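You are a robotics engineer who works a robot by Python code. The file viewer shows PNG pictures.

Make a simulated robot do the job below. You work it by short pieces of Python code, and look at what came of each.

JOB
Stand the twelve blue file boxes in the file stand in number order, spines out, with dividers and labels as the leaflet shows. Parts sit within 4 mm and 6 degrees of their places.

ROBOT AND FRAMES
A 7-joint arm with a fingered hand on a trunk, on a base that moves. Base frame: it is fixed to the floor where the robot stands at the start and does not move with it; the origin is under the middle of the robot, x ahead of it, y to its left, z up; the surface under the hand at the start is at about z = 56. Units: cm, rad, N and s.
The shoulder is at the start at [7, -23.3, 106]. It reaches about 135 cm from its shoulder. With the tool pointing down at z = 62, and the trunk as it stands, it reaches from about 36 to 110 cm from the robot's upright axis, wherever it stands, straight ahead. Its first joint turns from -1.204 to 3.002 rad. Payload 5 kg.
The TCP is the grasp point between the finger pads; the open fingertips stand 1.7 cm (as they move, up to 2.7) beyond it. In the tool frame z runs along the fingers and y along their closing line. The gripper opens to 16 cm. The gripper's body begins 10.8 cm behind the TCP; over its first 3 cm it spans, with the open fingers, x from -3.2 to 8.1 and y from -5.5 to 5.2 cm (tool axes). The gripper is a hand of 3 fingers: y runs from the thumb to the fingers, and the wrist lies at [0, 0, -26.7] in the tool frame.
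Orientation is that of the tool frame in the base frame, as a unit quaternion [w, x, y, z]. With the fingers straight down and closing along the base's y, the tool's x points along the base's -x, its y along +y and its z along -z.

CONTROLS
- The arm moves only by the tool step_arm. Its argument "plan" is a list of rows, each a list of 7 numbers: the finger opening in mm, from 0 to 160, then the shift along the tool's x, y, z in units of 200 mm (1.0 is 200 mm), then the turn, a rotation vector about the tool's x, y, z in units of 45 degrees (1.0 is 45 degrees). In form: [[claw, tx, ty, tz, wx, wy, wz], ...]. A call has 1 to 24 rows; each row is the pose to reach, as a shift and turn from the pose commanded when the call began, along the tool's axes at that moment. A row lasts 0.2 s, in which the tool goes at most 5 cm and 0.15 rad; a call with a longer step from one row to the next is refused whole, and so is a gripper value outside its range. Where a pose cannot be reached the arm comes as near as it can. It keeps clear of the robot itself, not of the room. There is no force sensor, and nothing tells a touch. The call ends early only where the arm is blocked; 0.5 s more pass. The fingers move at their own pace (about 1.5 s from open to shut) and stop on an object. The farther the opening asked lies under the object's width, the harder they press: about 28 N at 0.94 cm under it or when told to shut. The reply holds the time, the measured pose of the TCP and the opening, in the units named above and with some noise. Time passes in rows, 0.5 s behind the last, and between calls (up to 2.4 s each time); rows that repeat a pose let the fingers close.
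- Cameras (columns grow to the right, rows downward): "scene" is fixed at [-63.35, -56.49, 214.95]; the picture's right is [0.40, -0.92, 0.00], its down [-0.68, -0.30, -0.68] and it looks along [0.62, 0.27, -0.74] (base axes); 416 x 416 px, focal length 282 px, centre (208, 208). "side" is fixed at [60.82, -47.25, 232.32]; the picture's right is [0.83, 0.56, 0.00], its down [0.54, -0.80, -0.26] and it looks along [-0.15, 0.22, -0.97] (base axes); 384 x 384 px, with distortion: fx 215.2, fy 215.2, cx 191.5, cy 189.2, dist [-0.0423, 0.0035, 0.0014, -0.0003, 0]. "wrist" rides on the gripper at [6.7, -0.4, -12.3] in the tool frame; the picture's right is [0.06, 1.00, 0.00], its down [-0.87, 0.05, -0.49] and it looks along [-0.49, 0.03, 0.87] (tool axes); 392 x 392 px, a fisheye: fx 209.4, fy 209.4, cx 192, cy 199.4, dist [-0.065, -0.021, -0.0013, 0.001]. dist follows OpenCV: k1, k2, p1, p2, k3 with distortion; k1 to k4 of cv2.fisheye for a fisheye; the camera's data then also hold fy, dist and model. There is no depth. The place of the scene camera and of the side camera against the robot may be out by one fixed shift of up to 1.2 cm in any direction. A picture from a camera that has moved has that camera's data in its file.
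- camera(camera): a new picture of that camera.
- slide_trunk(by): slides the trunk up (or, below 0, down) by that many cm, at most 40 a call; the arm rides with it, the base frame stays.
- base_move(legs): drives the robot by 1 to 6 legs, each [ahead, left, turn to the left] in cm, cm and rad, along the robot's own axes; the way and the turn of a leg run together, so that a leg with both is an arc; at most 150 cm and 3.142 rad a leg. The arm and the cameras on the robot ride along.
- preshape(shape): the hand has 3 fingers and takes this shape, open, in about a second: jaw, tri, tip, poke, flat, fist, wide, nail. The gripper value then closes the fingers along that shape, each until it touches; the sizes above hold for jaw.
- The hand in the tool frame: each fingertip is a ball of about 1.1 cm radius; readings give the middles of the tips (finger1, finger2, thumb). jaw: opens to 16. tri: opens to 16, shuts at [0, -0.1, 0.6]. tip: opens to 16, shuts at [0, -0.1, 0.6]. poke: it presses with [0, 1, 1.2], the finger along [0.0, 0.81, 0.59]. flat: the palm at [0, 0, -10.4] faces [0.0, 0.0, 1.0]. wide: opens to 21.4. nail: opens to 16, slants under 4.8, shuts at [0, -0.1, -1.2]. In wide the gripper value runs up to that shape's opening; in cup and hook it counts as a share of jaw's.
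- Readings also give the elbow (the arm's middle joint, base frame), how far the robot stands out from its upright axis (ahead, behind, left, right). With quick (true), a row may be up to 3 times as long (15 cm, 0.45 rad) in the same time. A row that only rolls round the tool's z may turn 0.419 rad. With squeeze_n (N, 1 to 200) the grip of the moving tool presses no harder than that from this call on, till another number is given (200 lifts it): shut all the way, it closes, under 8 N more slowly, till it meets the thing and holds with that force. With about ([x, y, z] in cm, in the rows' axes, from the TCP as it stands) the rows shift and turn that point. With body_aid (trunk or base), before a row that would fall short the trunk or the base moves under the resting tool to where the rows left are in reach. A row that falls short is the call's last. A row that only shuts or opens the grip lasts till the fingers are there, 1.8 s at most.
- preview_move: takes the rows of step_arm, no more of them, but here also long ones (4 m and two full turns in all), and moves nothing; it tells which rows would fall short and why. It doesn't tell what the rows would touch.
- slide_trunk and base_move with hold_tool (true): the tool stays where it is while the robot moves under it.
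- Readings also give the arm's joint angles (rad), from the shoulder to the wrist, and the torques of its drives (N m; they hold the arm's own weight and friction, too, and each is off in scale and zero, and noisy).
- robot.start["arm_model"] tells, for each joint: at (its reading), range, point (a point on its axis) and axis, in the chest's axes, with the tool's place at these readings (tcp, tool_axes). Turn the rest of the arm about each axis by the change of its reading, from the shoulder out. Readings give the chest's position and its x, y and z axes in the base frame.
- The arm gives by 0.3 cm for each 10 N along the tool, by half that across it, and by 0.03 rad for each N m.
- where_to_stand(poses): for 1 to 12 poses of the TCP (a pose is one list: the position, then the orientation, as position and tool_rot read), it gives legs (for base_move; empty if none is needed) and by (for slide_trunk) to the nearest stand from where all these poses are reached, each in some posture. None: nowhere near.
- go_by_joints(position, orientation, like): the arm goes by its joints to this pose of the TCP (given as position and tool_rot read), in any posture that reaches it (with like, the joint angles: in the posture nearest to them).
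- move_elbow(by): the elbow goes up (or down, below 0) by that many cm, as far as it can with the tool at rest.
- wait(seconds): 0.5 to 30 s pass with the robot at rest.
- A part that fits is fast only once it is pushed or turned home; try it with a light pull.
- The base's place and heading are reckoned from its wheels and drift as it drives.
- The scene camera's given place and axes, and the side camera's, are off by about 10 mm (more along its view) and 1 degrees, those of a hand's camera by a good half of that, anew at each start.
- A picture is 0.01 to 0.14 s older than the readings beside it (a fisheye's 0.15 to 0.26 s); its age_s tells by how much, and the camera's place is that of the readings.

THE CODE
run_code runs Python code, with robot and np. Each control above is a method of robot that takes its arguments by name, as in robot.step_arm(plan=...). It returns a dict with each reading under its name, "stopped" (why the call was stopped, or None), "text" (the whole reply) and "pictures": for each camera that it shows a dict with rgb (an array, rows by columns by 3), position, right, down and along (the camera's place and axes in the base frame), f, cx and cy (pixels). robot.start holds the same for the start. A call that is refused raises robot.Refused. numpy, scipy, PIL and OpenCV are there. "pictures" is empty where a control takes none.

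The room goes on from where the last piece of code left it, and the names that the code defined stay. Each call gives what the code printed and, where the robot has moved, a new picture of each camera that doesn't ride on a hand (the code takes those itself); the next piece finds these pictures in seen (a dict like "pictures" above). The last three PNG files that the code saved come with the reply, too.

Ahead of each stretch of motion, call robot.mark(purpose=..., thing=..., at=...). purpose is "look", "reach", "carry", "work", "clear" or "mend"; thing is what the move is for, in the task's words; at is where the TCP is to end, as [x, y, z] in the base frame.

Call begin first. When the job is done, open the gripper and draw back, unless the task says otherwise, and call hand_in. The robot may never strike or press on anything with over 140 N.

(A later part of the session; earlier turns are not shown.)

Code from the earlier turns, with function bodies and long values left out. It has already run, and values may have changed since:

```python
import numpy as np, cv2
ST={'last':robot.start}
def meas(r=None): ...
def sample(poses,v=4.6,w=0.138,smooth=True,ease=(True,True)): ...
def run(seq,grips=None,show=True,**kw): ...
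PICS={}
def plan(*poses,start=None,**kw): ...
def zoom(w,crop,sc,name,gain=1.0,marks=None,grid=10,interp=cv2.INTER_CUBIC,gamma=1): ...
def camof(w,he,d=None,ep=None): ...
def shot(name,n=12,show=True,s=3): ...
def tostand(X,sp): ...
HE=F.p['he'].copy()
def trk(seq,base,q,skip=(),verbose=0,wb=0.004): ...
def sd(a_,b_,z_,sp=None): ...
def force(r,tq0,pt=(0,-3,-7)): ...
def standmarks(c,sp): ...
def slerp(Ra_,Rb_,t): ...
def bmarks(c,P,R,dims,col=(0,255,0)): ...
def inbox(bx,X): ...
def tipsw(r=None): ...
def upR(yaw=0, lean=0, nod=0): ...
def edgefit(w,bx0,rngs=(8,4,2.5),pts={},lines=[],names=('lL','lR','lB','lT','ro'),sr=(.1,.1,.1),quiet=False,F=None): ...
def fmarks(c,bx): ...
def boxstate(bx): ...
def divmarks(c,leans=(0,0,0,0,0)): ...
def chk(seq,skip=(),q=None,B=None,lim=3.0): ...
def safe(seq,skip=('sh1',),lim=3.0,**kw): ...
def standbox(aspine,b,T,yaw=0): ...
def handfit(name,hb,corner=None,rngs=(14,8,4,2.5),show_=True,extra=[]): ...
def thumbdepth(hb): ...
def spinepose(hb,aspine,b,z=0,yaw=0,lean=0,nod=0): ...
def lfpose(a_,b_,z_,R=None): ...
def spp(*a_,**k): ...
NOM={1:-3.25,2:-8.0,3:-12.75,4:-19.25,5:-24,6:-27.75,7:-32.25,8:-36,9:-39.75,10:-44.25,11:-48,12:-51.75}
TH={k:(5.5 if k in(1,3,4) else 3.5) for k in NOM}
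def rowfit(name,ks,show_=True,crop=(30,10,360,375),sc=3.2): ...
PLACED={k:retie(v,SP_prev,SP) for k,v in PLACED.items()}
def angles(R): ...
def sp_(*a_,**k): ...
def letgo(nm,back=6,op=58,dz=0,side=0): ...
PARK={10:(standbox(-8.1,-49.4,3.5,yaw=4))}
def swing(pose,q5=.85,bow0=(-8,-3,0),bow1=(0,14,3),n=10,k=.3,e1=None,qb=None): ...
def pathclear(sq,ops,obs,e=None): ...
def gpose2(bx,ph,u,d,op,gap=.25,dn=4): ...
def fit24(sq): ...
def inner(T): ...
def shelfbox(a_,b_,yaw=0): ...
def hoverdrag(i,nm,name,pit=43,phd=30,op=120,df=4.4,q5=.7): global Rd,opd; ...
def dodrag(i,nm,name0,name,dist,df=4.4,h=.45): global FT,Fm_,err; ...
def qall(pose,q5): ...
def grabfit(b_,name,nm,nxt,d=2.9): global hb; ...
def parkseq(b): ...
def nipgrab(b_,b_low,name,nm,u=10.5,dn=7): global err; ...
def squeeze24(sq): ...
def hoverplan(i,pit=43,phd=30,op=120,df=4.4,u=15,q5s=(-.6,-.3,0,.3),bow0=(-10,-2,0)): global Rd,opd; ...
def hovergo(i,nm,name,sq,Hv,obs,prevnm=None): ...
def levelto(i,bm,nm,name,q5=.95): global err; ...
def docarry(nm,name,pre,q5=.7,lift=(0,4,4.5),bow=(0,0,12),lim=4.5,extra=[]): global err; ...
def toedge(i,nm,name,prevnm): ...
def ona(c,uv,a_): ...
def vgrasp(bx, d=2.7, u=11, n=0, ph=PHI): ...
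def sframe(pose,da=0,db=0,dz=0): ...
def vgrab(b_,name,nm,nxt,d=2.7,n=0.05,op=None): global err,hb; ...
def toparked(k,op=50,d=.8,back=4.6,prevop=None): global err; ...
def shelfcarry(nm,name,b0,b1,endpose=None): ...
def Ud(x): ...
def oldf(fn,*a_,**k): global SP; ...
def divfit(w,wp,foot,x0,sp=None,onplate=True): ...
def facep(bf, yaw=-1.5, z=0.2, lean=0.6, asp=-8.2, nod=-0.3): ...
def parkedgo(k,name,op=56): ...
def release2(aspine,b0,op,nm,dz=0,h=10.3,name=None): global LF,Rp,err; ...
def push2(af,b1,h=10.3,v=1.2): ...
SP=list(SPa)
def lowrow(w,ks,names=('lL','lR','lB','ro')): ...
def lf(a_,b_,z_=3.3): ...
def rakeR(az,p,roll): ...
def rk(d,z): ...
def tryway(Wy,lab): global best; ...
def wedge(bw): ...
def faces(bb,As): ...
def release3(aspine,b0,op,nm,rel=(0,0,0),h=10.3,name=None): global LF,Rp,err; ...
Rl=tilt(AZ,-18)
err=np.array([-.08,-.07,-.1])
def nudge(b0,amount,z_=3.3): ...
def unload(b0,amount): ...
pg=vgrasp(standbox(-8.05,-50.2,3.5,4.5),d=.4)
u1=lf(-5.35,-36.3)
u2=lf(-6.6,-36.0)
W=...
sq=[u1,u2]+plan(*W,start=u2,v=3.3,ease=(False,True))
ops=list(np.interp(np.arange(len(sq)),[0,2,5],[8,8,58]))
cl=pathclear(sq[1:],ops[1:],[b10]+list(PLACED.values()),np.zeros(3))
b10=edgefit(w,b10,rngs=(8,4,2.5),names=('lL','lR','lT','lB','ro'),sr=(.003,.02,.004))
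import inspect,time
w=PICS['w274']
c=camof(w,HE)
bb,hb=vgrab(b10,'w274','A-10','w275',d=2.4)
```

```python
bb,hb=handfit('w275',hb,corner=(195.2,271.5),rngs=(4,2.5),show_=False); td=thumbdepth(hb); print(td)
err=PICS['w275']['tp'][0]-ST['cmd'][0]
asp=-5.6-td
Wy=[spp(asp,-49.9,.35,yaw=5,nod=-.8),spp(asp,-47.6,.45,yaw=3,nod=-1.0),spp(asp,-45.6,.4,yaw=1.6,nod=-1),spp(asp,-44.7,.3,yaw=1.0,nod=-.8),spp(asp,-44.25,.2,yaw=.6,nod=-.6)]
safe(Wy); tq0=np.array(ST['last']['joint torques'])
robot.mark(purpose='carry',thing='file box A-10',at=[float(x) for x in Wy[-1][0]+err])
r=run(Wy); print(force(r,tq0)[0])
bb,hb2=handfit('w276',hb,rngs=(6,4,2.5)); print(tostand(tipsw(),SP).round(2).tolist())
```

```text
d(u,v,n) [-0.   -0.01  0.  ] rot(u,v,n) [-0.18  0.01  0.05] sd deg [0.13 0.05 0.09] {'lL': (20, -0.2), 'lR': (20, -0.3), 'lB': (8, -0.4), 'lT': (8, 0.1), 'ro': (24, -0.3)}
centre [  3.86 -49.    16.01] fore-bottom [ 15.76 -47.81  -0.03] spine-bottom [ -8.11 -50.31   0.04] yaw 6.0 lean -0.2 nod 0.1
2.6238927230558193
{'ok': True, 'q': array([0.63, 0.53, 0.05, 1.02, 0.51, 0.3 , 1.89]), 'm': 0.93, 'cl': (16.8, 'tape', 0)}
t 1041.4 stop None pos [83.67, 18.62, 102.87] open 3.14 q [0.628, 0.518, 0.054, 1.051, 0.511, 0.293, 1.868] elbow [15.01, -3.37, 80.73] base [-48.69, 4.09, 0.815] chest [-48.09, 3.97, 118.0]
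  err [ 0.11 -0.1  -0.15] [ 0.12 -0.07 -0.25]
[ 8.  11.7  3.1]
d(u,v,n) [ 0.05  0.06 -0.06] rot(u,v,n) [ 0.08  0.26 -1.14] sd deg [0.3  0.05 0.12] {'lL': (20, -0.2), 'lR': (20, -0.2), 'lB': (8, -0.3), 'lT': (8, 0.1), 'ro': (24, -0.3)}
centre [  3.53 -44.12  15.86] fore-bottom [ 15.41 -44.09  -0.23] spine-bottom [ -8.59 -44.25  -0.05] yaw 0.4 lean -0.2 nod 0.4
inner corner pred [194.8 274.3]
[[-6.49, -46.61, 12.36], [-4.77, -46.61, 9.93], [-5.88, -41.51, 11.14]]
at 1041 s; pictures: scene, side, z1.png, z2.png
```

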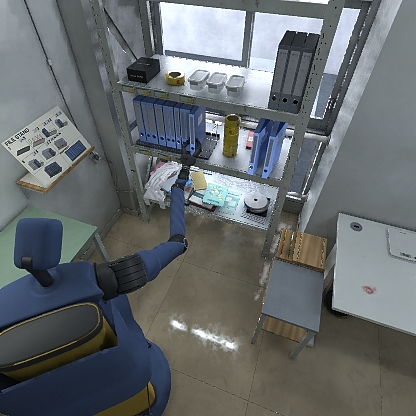

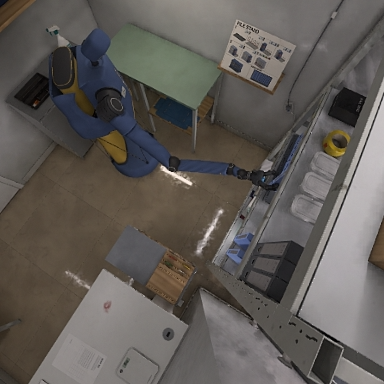

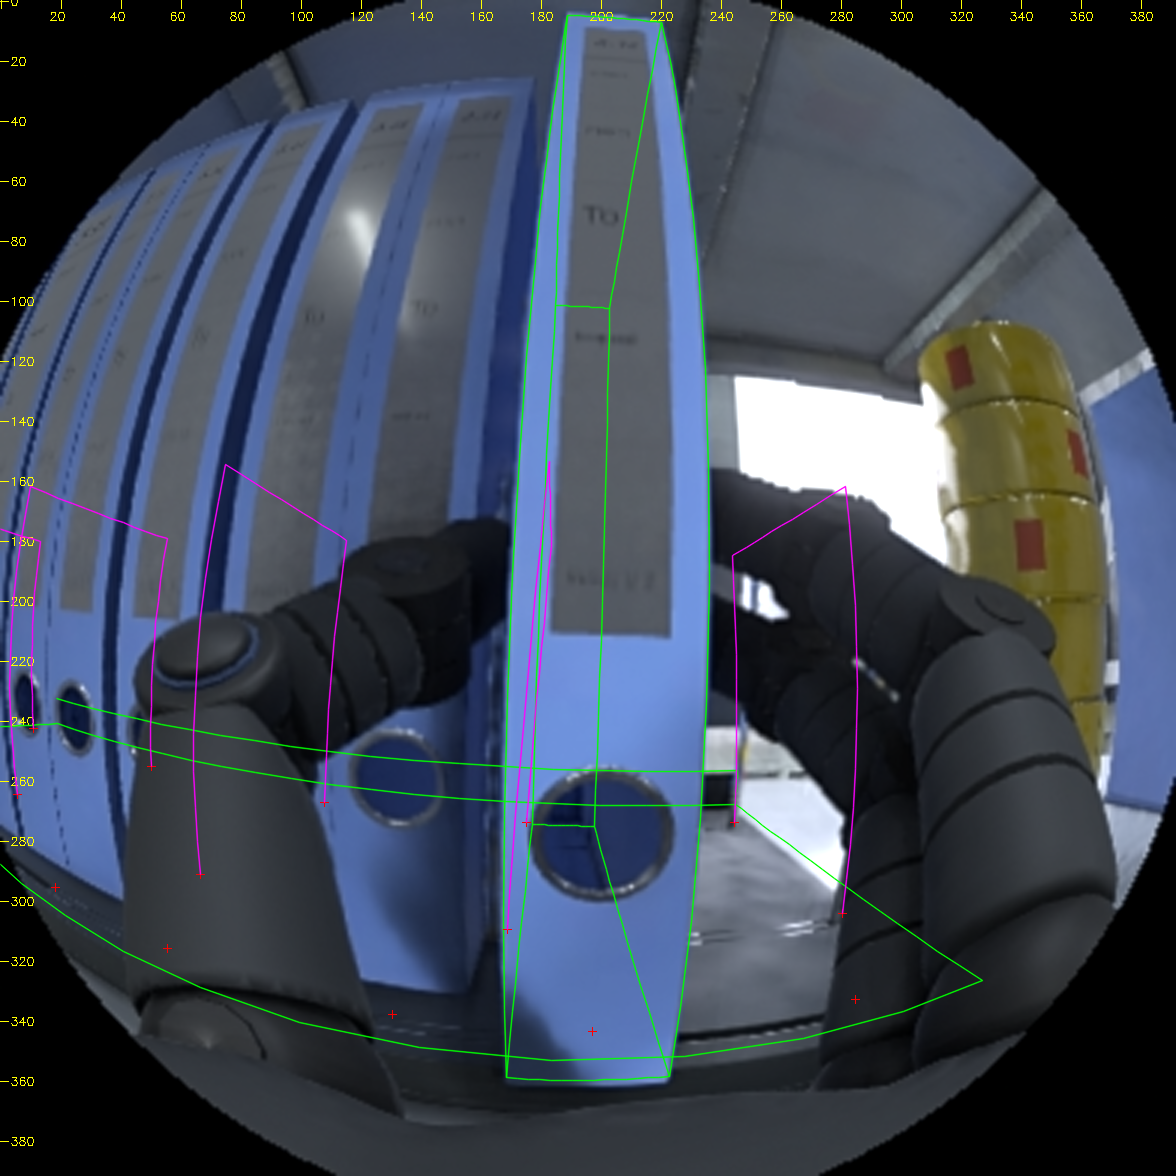

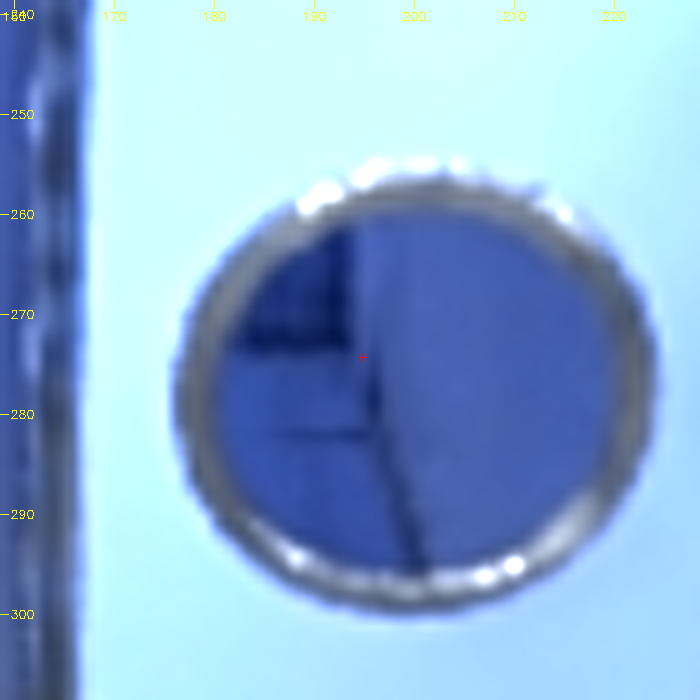

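```python
hb=hb2
robot.mark(purpose='clear',thing='file box A-10',at=[float(x) for x in meas()[0]])
w=release3(-8.4,-44.7,47,'A-10',rel=(0.2,0,-0.05),name='w277')
c=camof(w,HE); b_=edgefit(w,standbox(-8.4,-44.25,3.5),rngs=(8,5,2.5),names=('lL','lR','lB','lT','ro'),sr=(.02,.02,.004)); boxstate(b_)
zoom(w,(0,0,392,392),2.5,'z2.png',marks=fmarks(c,b_)+bmarks(c,*b_),gain=1.3,grid=20)
```

```text
{'ok': True, 'q': array([0.52, 0.51, 0.07, 1.21, 0.54, 0.22, 1.83]), 'm': 0.91, 'cl': (21.7, 'tape', 0)}
before push [[-11.96, -44.74, 13.13], [-10.22, -44.85, 10.65], [-11.22, -41.97, 11.77]]
d(u,v,n) [ 0.12 -0.05 -0.32] rot(u,v,n) [ 1.54 -0.03 -0.4 ] sd deg [1.84 0.07 0.22] {'lL': (18, -0.3), 'lR': (16, -0.4), 'lB': (7, -0.1), 'lT': (8, 0.1), 'ro': (24, 0.2)}
centre [  3.69 -43.61  16.04] fore-bottom [ 15.57 -43.28  -0.04] spine-bottom [ -8.42 -43.93   0.12] yaw 1.5 lean 0.0 nod 0.4
at 1046 s; pictures: scene, side, z1.png, z2.png
```

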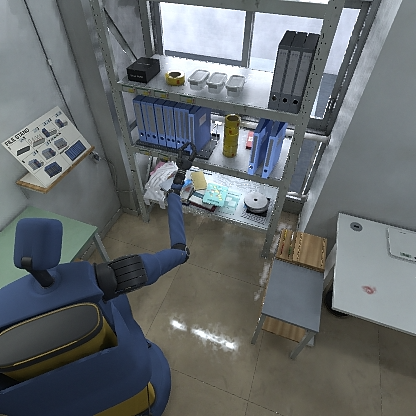

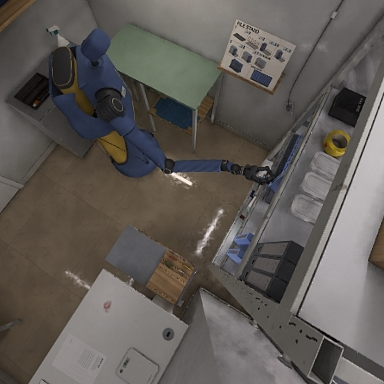

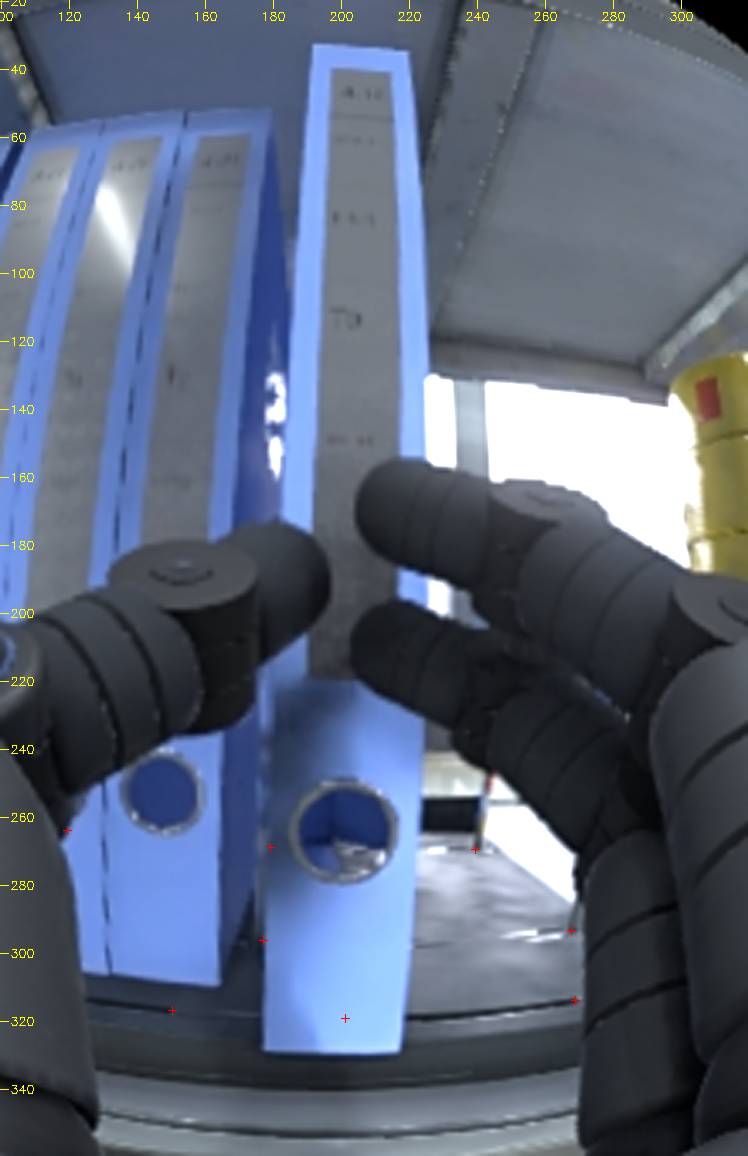

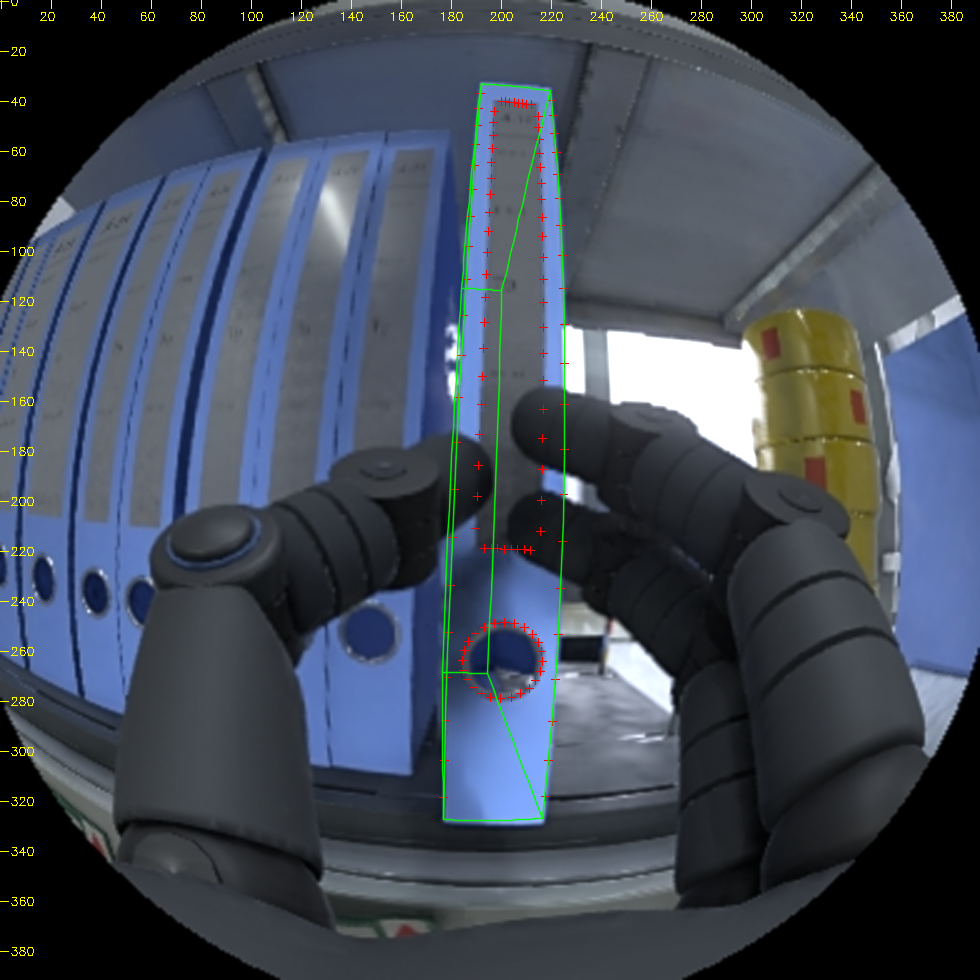

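```python
r=push2(-7.1,-44.5)
r=push2(-5.3,-44.5)
rowfit('w278',[9,10]); standf=None
```

```text
{'ok': True, 'q': array([0.6 , 0.52, 0.04, 1.09, 0.54, 0.27, 1.87]), 'm': 0.91, 'cl': (23.5, 'tape', 2)}
t 1046.6 stop None pos [81.24, 19.71, 102.85] open 0.82 q [0.59, 0.504, 0.049, 1.126, 0.538, 0.253, 1.843] elbow [13.57, -3.77, 79.39] base [-48.7, 4.1, 0.815] chest [-48.09, 4.0, 117.97]
  err [0.01 0.02 0.03] [ 0.17  0.1  -0.18]
after push [[-8.89, -44.11, 12.45], [-7.01, -44.29, 10.04], [-7.97, -41.2, 11.18]] [3.7 1.7 1.6]
{'ok': True, 'q': array([0.64, 0.51, 0.04, 1.02, 0.52, 0.3 , 1.87]), 'm': 0.91, 'cl': (22.2, 'tape', 1)}
t 1047.5 stop None pos [82.76, 19.74, 102.75] open 0.86 q [0.627, 0.504, 0.049, 1.063, 0.525, 0.284, 1.85] elbow [14.78, -2.93, 80.81] base [-48.7, 4.1, 0.815] chest [-48.11, 3.78, 118.1]
  err [-0.26 -0.13 -0.07] [ 0.32  0.1  -0.38]
after push [[-7.38, -44.24, 12.34], [-5.76, -44.24, 9.81], [-6.45, -41.33, 11.08]] [5.4 2.6 0.8]
9 spine bottom a -4.07 b -39.53 (off +0.22) z 0.13 | top off +0.04
10 spine bottom a -4.24 b -43.88 (off +0.37) z 0.13 | top off +0.37
at 1047 s; pictures: scene, side, z1.png
```

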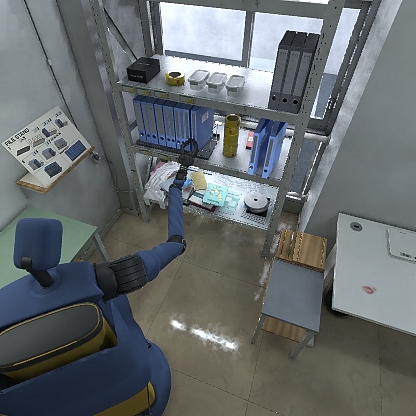

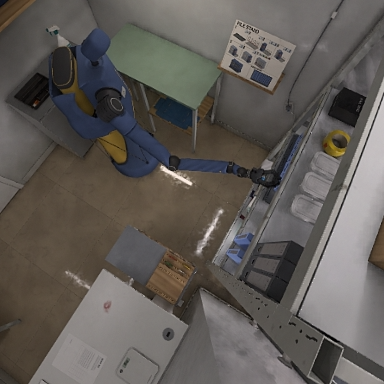

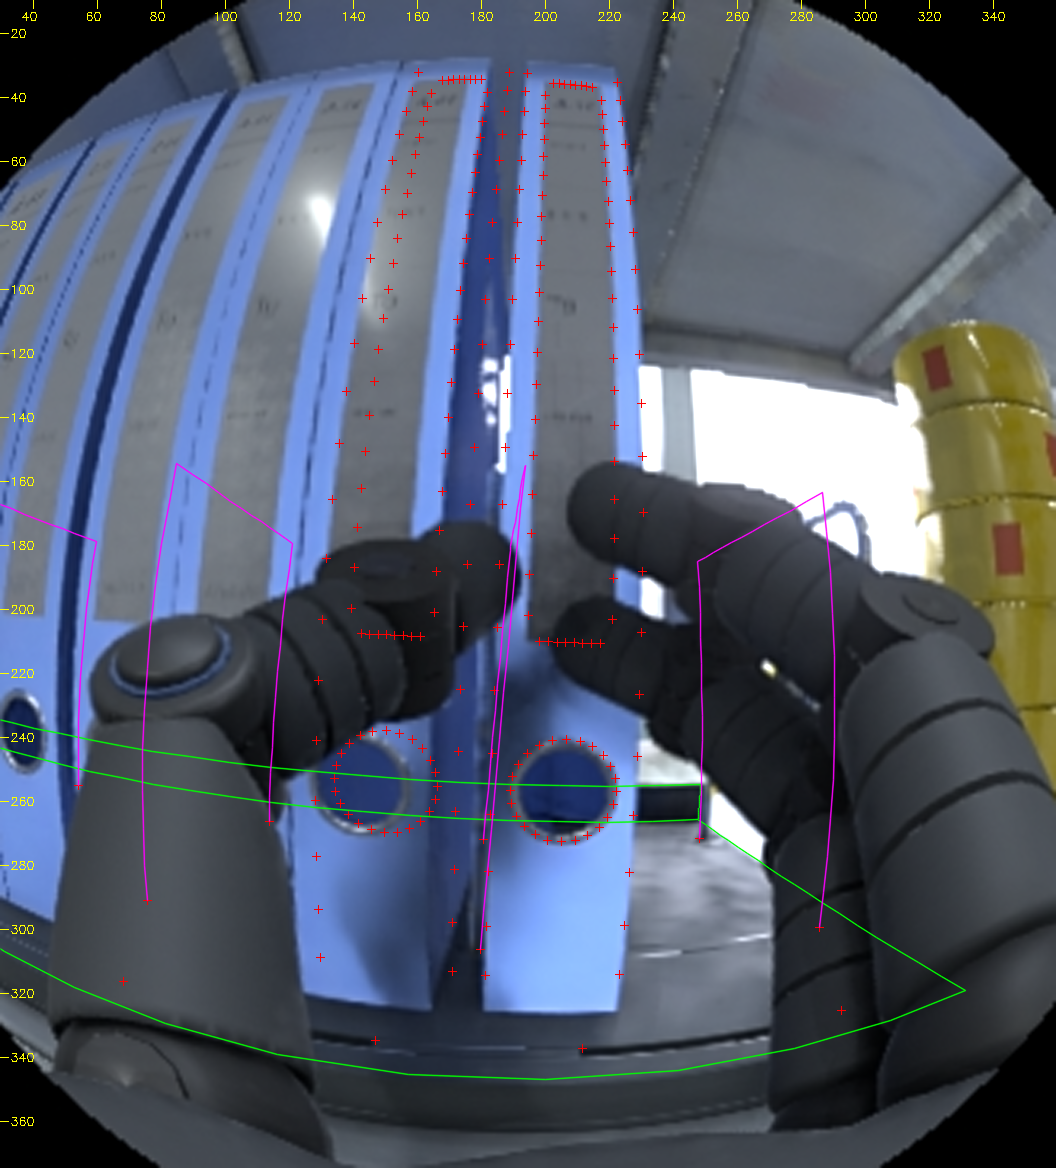

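```python
def multifit(w,k,offs=(-.4,0,.4,.8),a0=-4.2,names=('lL','lR','lT','ro','lB')):
    out=[]
    for o in offs:
        b_=edgefit(w,standbox(a0,NOM[k]+o,TH[k]),rngs=(4,2.5,2),names=names,sr=(.004,.01,.002),quiet=True); s_=tostand(b_[0]+b_[1]@[-10.4,12,0],SP)[0]; t_=tostand(b_[0]+b_[1]@[14,12,0],SP)[0]
        out.append((round(s_[0],2),round(s_[1]-NOM[k],2),round(t_[1]-NOM[k],2)))
    return out
for nm in ['w272','w273','w274','w275','w276','w277','w278']:
    if nm in PICS:
        print(nm,tostand(PICS[nm]['tp'][0],SP).round(1))
        for k in (7,8,9): print('  ',k,multifit(PICS[nm],k))
w=PICS['w278']; zoom(w,(0,180,260,350),4.5,'z1.png',gain=1.4,grid=20)
w=PICS['w274']; zoom(w,(0,20,200,330),3.5,'z2.png',gain=1.4,grid=20)
w=PICS['w273']; zoom(w,(0,0,392,392),2.6,'z3.png',gain=1.4,grid=20)
```

```text
w272 [[ -6.4 -34.5   4.7]]
   7 [(np.float64(-6.71), np.float64(0.31), np.float64(0.3)), (np.float64(-4.23), np.float64(0.4), np.float64(0.46)), (np.float64(-4.23), np.float64(0.4), np.float64(0.46)), (np.float64(-3.61), np.float64(1.13), np.float64(1.14))]
   8 [(np.float64(-5.31), np.float64(-0.14), np.float64(0.41)), (np.float64(-4.66), np.float64(-0.04), np.float64(0.06)), (np.float64(-4.09), np.float64(0.62), np.float64(0.67)), (np.float64(-4.09), np.float64(0.62), np.float64(0.67))]
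   9 [(np.float64(-4.69), np.float64(-0.11), np.float64(-0.11)), (np.float64(-4.05), np.float64(-0.03), np.float64(-0.0)), (np.float64(-4.19), np.float64(0.04), np.float64(0.05)), (np.float64(-5.4), np.float64(1.15), np.float64(1.16))]
w273 [[ -6.7 -35.    4.6]]
   7 [(np.float64(-3.76), np.float64(-0.37), np.float64(-0.39)), (np.float64(-4.28), np.float64(0.32), np.float64(0.38)), (np.float64(-4.26), np.float64(0.32), np.float64(0.38)), (np.float64(-4.87), np.float64(0.77), np.float64(1.08))]
   8 [(np.float64(-4.17), np.float64(-0.2), np.float64(-0.13)), (np.float64(-4.17), np.float64(-0.2), np.float64(-0.12)), (np.float64(-4.89), np.float64(0.38), np.float64(0.96)), (np.float64(-4.25), np.float64(0.35), np.float64(1.28))]
   9 [(np.float64(-4.16), np.float64(-0.1), np.float64(0.0)), (np.float64(-4.16), np.float64(-0.1), np.float64(0.0)), (np.float64(-4.71), np.float64(0.16), np.float64(0.25)), (np.float64(-6.22), np.float64(1.21), np.float64(1.23))]
w274 [[ -8.1 -50.2  10.6]]
   7 [(np.float64(-4.16), np.float64(-0.03), np.float64(-0.17)), (np.float64(-4.18), np.float64(0.12), np.float64(-0.61)), (np.float64(-3.95), np.float64(1.3), np.float64(1.28)), (np.float64(-4.05), np.float64(0.94), np.float64(0.78))]
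   8 [(np.float64(-4.02), np.float64(-0.17), np.float64(-0.27)), (np.float64(-4.01), np.float64(-0.17), np.float64(-0.26)), (np.float64(-4.01), np.float64(0.62), np.float64(0.54)), (np.float64(-4.01), np.float64(0.62), np.float64(0.54))]
   9 [(np.float64(-3.96), np.float64(0.03), np.float64(-0.01)), (np.float64(-3.96), np.float64(0.03), np.float64(-0.01)), (np.float64(-3.97), np.float64(0.04), np.float64(-0.03)), (np.float64(-4.11), np.float64(0.8), np.float64(0.81))]
w275 [[ -5.8 -49.9  10.9]]
   7 [(np.float64(-6.12), np.float64(-2.34), np.float64(-2.5)), (np.float64(-4.34), np.float64(-0.03), np.float64(-0.33)), (np.float64(-4.23), np.float64(0.6), np.float64(0.77)), (np.float64(-4.24), np.float64(0.59), np.float64(0.76))]
   8 [(np.float64(-4.1), np.float64(-0.22), np.float64(-0.21)), (np.float64(-4.16), np.float64(-0.09), np.float64(-0.25)), (np.float64(-4.08), np.float64(0.55), np.float64(0.59)), (np.float64(-4.09), np.float64(0.55), np.float64(0.58))]
   9 [(np.float64(-4.06), np.float64(0.05), np.float64(-0.0)), (np.float64(-4.04), np.float64(0.06), np.float64(0.02)), (np.float64(-3.87), np.float64(0.18), np.float64(0.15)), (np.float64(-3.84), np.float64(0.75), np.float64(0.76))]
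w276 [[ -6.2 -44.1  10.8]]
   7 [(np.float64(-4.19), np.float64(0.12), np.float64(-0.01)), (np.float64(-4.19), np.float64(0.11), np.float64(-0.01)), (np.float64(-4.19), np.float64(0.11), np.float64(-0.01)), (np.float64(-4.11), np.float64(0.88), np.float64(0.85))]
   8 [(np.float64(-4.29), np.float64(0.02), np.float64(0.1)), (np.float64(-4.2), np.float64(0.17), np.float64(0.1)), (np.float64(-4.21), np.float64(0.17), np.float64(0.1)), (np.float64(-4.57), np.float64(0.69), np.float64(0.65))]
   9 [(np.float64(-4.16), np.float64(-0.38), np.float64(-0.39)), (np.float64(-4.48), np.float64(0.28), np.float64(0.34)), (np.float64(-4.48), np.float64(0.28), np.float64(0.34)), (np.float64(-4.51), np.float64(0.22), np.float64(2.76))]
w277 [[-11.5 -43.3  11.4]]
   7 [(np.float64(-4.5), np.float64(-0.51), np.float64(-0.51)), (np.float64(-3.91), np.float64(0.52), np.float64(0.46)), (np.float64(-3.91), np.float64(0.52), np.float64(0.46)), (np.float64(-9.65), np.float64(-2.1), np.float64(-2.2))]
   8 [(np.float64(-5.04), np.float64(-0.36), np.float64(-0.24)), (np.float64(-4.24), np.float64(0.13), np.float64(-0.15)), (np.float64(-4.02), np.float64(0.66), np.float64(0.65)), (np.float64(-4.03), np.float64(0.66), np.float64(0.64))]
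   9 [(np.float64(-4.2), np.float64(-0.4), np.float64(-0.4)), (np.float64(-4.28), np.float64(0.2), np.float64(0.04)), (np.float64(-4.12), np.float64(0.78), np.float64(0.86)), (np.float64(-4.12), np.float64(0.78), np.float64(0.86))]
w278 [[ -6.9 -43.   10.7]]
   7 [(np.float64(-4.07), np.float64(-0.4), np.float64(-0.39)), (np.float64(-4.04), np.float64(0.44), np.float64(0.44)), (np.float64(-4.04), np.float64(0.44), np.float64(0.44)), (np.float64(-3.97), np.float64(1.24), np.float64(1.26))]
   8 [(np.float64(-8.12), np.float64(-1.26), np.float64(-1.29)), (np.float64(-4.09), np.float64(0.01), np.float64(-0.05)), (np.float64(-4.06), np.float64(0.69), np.float64(0.65)), (np.float64(-4.06), np.float64(0.69), np.float64(0.65))]
   9 [(np.float64(-3.41), np.float64(1.72), np.float64(1.7)), (np.float64(-4.19), np.float64(0.11), np.float64(0.07)), (np.float64(-4.1), np.float64(0.8), np.float64(0.84)), (np.float64(-4.08), np.float64(0.8), np.float64(0.88))]
at 1047 s; pictures: z1.png, z2.png, z3.png
```

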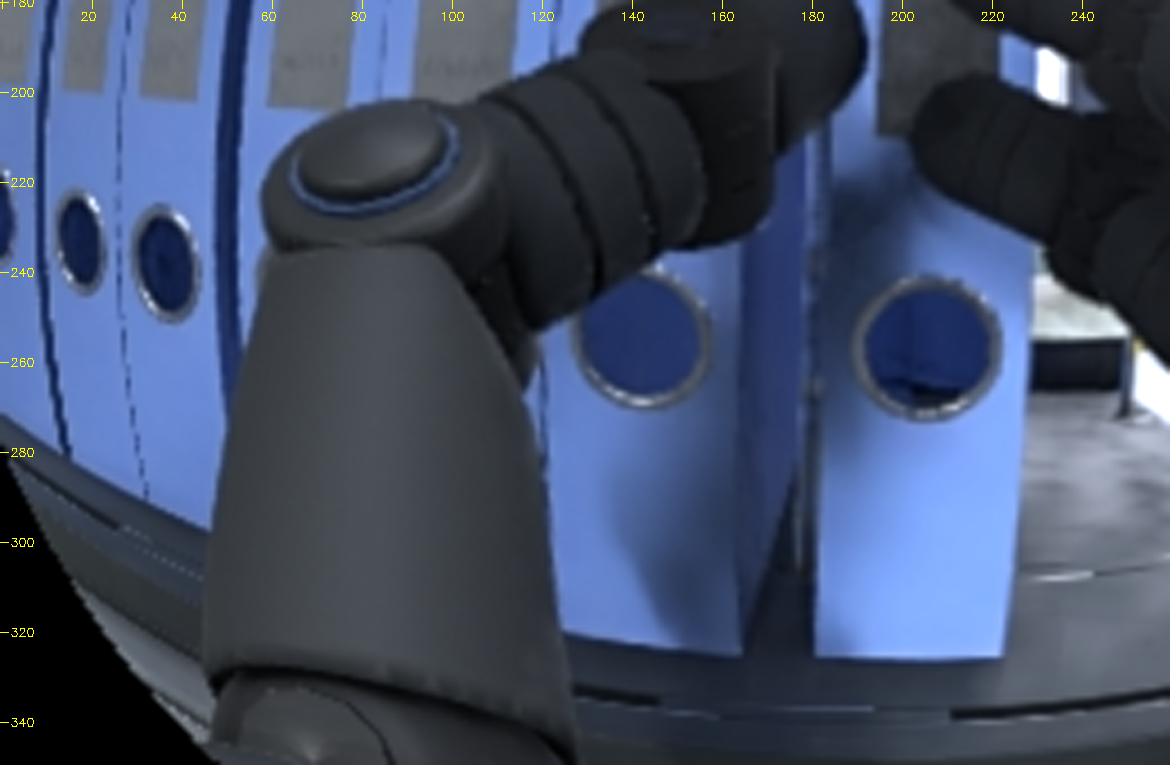

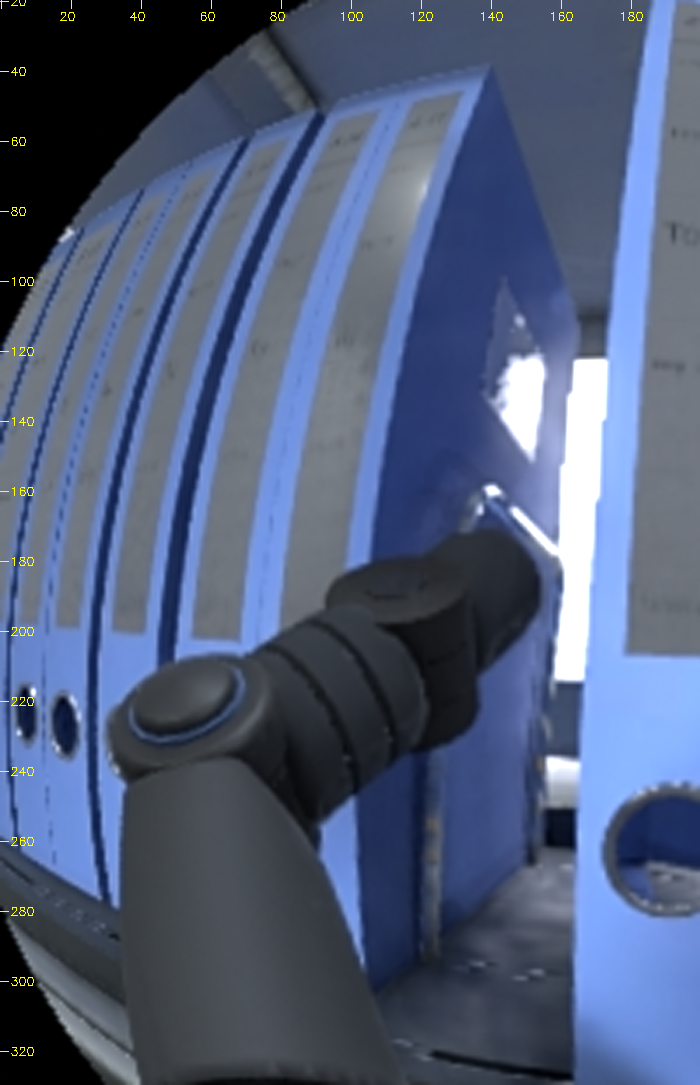

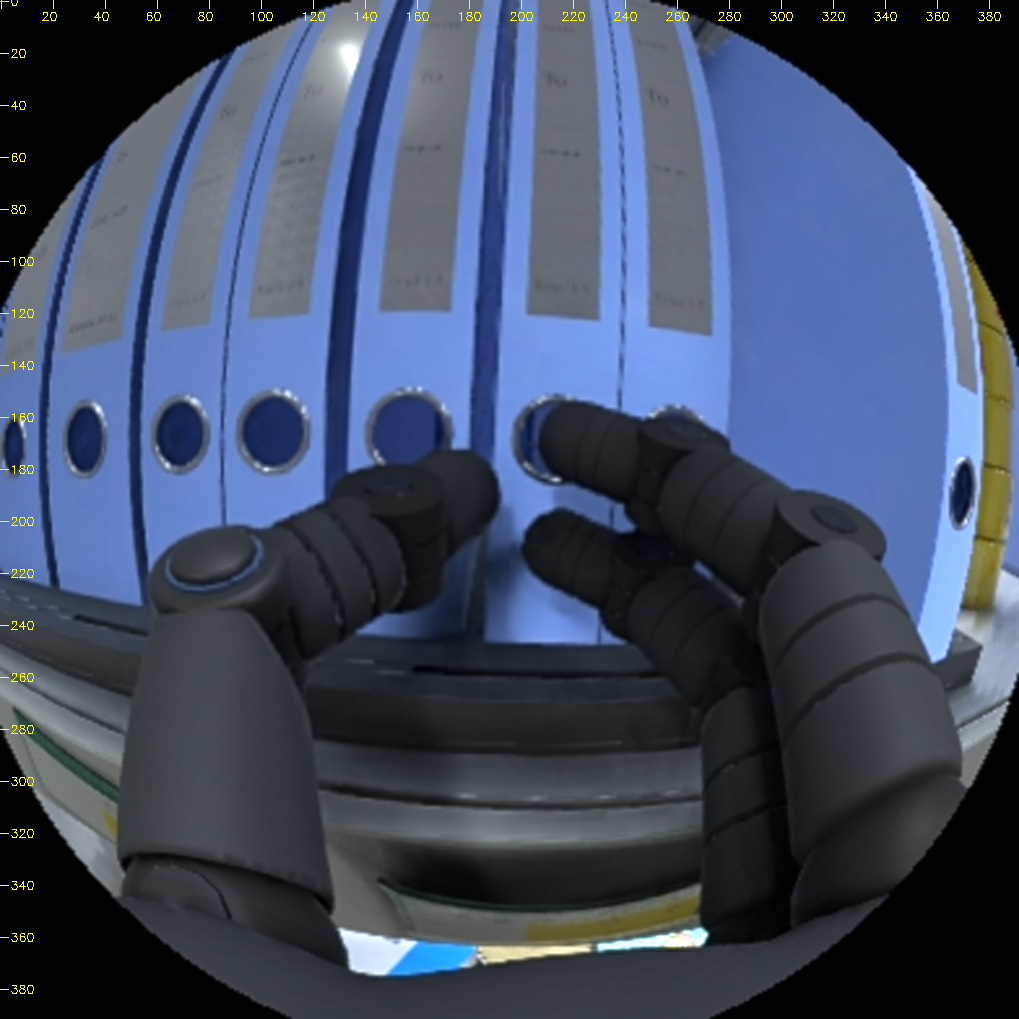

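```python
PLACED[9]=standbox(-4.15,NOM[9]+.75,3.5); PLACED[8]=standbox(-4.15,NOM[8]+.6,3.5); PLACED[7]=standbox(-4.15,NOM[7]+.35,3.5); PLACED[10]=standbox(-4.2,NOM[10]+.3,3.5)
b11=parkedgo(11,'w279')
```

```text
{'ok': True, 'q': array([0.1 , 0.79, 0.51, 1.16, 0.36, 0.35, 2.21]), 'm': 0.79, 'cl': (17.8, 'postR', 12)}
hand clear [2.6, 6.7, 10.2, 12.4, 15.1, 17.4, 13.1, 9.2, 5.4, 2.8, 2.0, 1.0, 1.2]
13 0.3609945728643218 0.5378082412060301 17.6
t 1051.1 stop None pos [80.67, -24.42, 100.82] open 5.58 q [0.079, 0.808, 0.478, 1.192, 0.408, 0.321, 2.238] elbow [7.72, -31.23, 81.16] base [-48.69, 4.09, 0.815] chest [-48.15, 3.53, 118.18]
  err [ 0.07  0.13 -0.27] [-0.14 -0.03  0.03]
d(u,v,n) [-0.2  -0.61 -0.09] rot(u,v,n) [ 0.01  0.06 -0.53] sd deg [0.12 0.07 0.16] {'lL': (20, -0.5), 'lR': (20, -0.5), 'lB': (8, -0.4), 'lT': (8, 0.1), 'ro': (24, -0.1)}
centre [  1.48 -87.7   13.89] fore-bottom [ 13.33 -87.72  -2.22] spine-bottom [-10.67 -87.72  -2.  ] yaw 0.0 lean -0.1 nod 0.5
[[12.2, -0.6, 1.9], [9.8, 1.0, 1.9], [11.0, 0.1, -5.9]]
inner corner pred [194.6 268.6]
at 1051 s; pictures: scene, side, z1.png, z2.png
```

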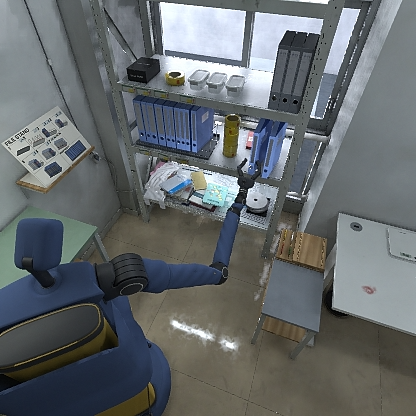

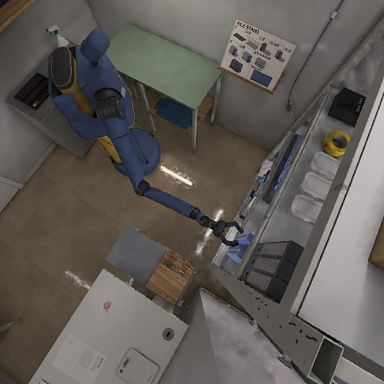

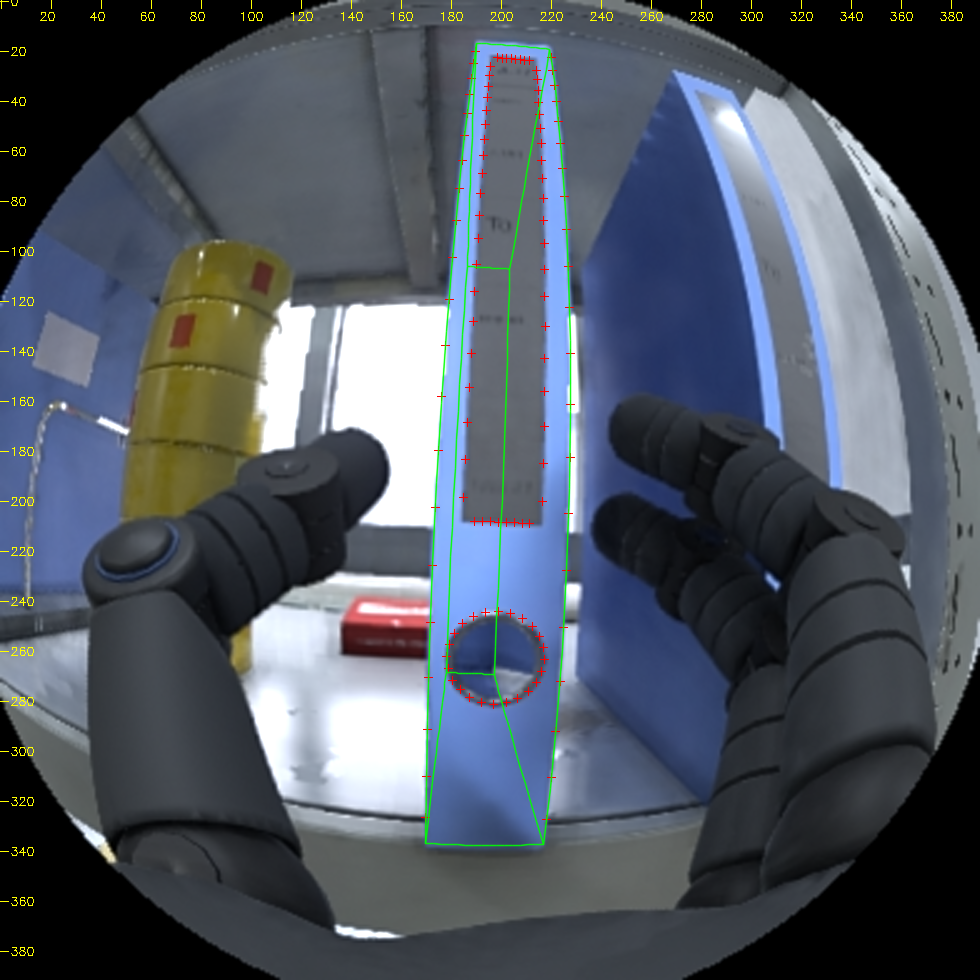

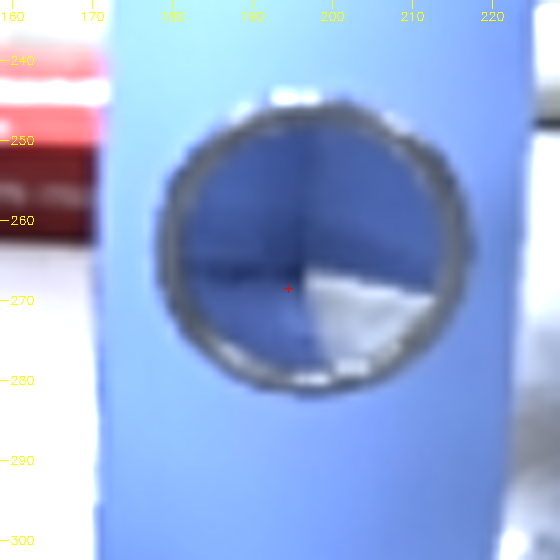

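```python
b11=edgefit(PICS['w279'],b11,rngs=(4,2.5),pts={inner(3.5):(196.3,266.6)},sr=(.05,.02,.05)); oldf(boxstate,b11)
bb,hb=oldf(vgrab,b11,'w279','A-11','w280',d=2.1); del PARK[11]; print(thumbdepth(hb))
```

```text
d(u,v,n) [-0.   -0.03  0.  ] rot(u,v,n) [-0.73  0.01  0.12] sd deg [0.14 0.07 0.18] {'lL': (20, -0.5), 'lR': (20, -0.5), 'lB': (8, -0.5), 'lT': (8, 0.1), 'ro': (24, 0.0)}
centre [  1.5  -87.86  13.91] fore-bottom [ 13.38 -88.03  -2.17] spine-bottom [-10.61 -87.73  -2.  ] yaw -0.7 lean -0.1 nod 0.4
{'ok': True, 'q': array([0.15, 0.82, 0.46, 1.09, 0.39, 0.36, 2.23]), 'm': 0.77, 'cl': (16.8, 'postR', 1)}
t 1053.1 stop None pos [82.7, -24.66, 101.09] open 3.38 q [0.133, 0.826, 0.449, 1.131, 0.405, 0.328, 2.232] elbow [9.38, -29.88, 82.19] base [-48.69, 4.1, 0.817] chest [-48.17, 3.53, 118.19]
  err [ 0.05 -0.03 -0.06] [-0.01 -0.06  0.08]
d(u,v,n) [0.07 0.17 0.2 ] rot(u,v,n) [0.09 0.05 0.01] sd deg [0.31 0.06 0.13] {'lL': (20, -0.4), 'lR': (20, -0.4), 'lB': (8, -0.3), 'lT': (8, 0.3), 'ro': (24, -0.2)}
centre [  1.32 -88.03  13.99] fore-bottom [ 13.21 -88.19  -2.09] spine-bottom [-10.78 -87.93  -1.93] yaw -0.6 lean -0.1 nod 0.4
inner corner pred [193.9 271.9]
2.1919720841635026
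at 1053 s; pictures: scene, side, z1.png, z2.png
```

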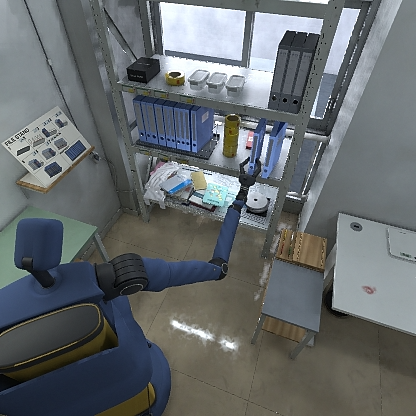

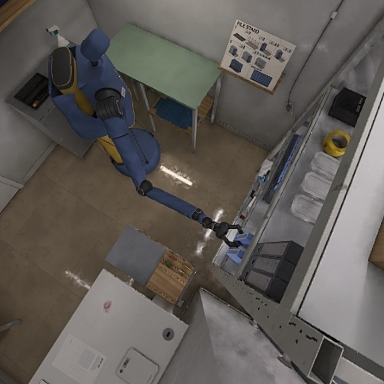

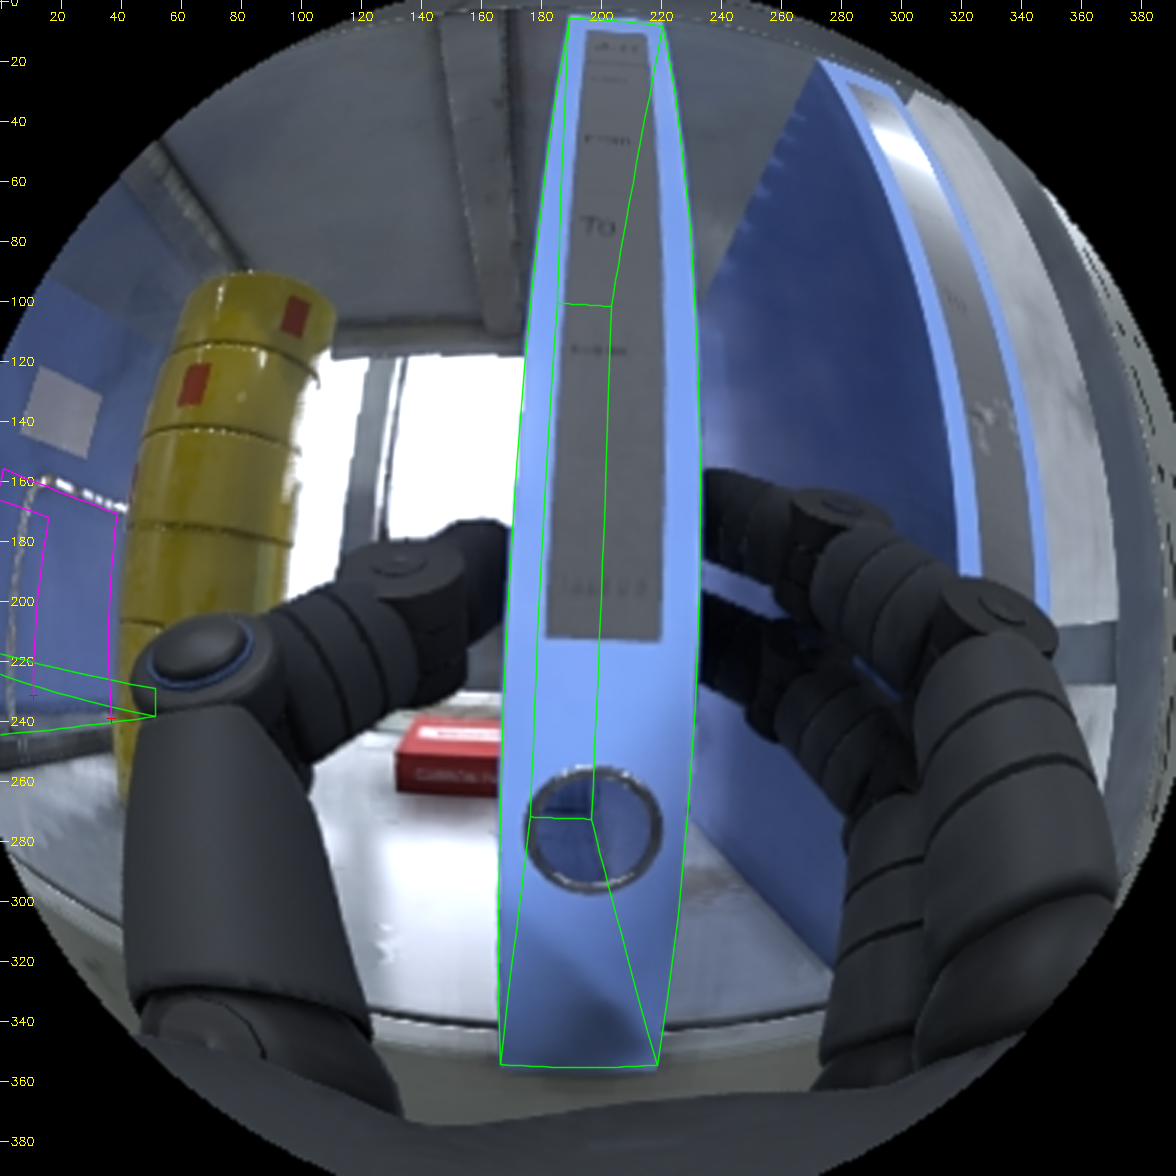

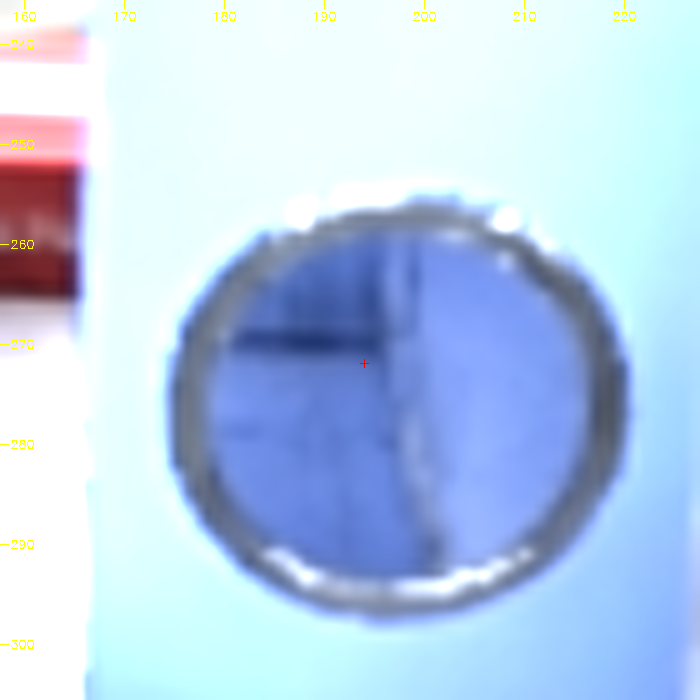

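```python
bb,hb=oldf(handfit,'w280',hb,corner=(195.9,270.8),rngs=(4,2.5),show_=False)
err=PICS['w280']['tp'][0]-ST['cmd'][0]; b0=-88.0
Wy=[oldf(sp_,11.5,b0,-.3,nod=-2),oldf(sp_,4,b0,1.4,nod=-4),oldf(sp_,-4,b0,2.4,nod=-4.5)]
sq=plan(*Wy,ease=(True,True)); safe(sq)
robot.mark(purpose='carry',thing='file box A-11',at=[float(x) for x in spinepose(hb,-7.7,-48,0)[0]])
r=run(sq); hb0=hb
bb,hb=handfit('w281',hb)
```

```text
d(u,v,n) [-0.01 -0.03  0.  ] rot(u,v,n) [-0.79  0.01  0.15] sd deg [0.13 0.06 0.14] {'lL': (20, -0.4), 'lR': (20, -0.4), 'lB': (8, -0.5), 'lT': (8, 0.2), 'ro': (24, -0.2)}
centre [  1.33 -88.2   14.02] fore-bottom [ 13.26 -88.53  -2.03] spine-bottom [-10.73 -87.94  -1.93] yaw -1.4 lean -0.1 nod 0.2
{'ok': True, 'q': array([-0.25,  0.68,  0.67,  1.58,  0.46,  0.26,  2.23]), 'm': 0.74, 'cl': (19.7, 'postR', 0)}
t 1054.9 stop None pos [64.81, -26.04, 103.7] open 3.38 q [-0.257, 0.695, 0.661, 1.606, 0.48, 0.232, 2.232] elbow [-5.04, -38.35, 77.05] base [-48.69, 4.1, 0.815] chest [-48.17, 3.45, 118.16]
  err [ 0.22 -0.04 -0.02] [-0.02  0.3   0.08]
d(u,v,n) [0.14 0.11 0.02] rot(u,v,n) [ 0.08  0.48 -3.95] sd deg [0.3  0.06 0.13] {'lL': (20, -0.3), 'lR': (20, -0.4), 'lB': (8, -0.3), 'lT': (8, 0.2), 'ro': (24, -0.0)}
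centre [-19.28 -87.01  16.82] fore-bottom [ -7.21 -87.44   0.87] spine-bottom [-31.2  -86.85   0.76] yaw -1.4 lean -0.5 nod -0.3
inner corner pred [196.1 280.8]
at 1055 s; pictures: scene, side, z1.png, z2.png
```

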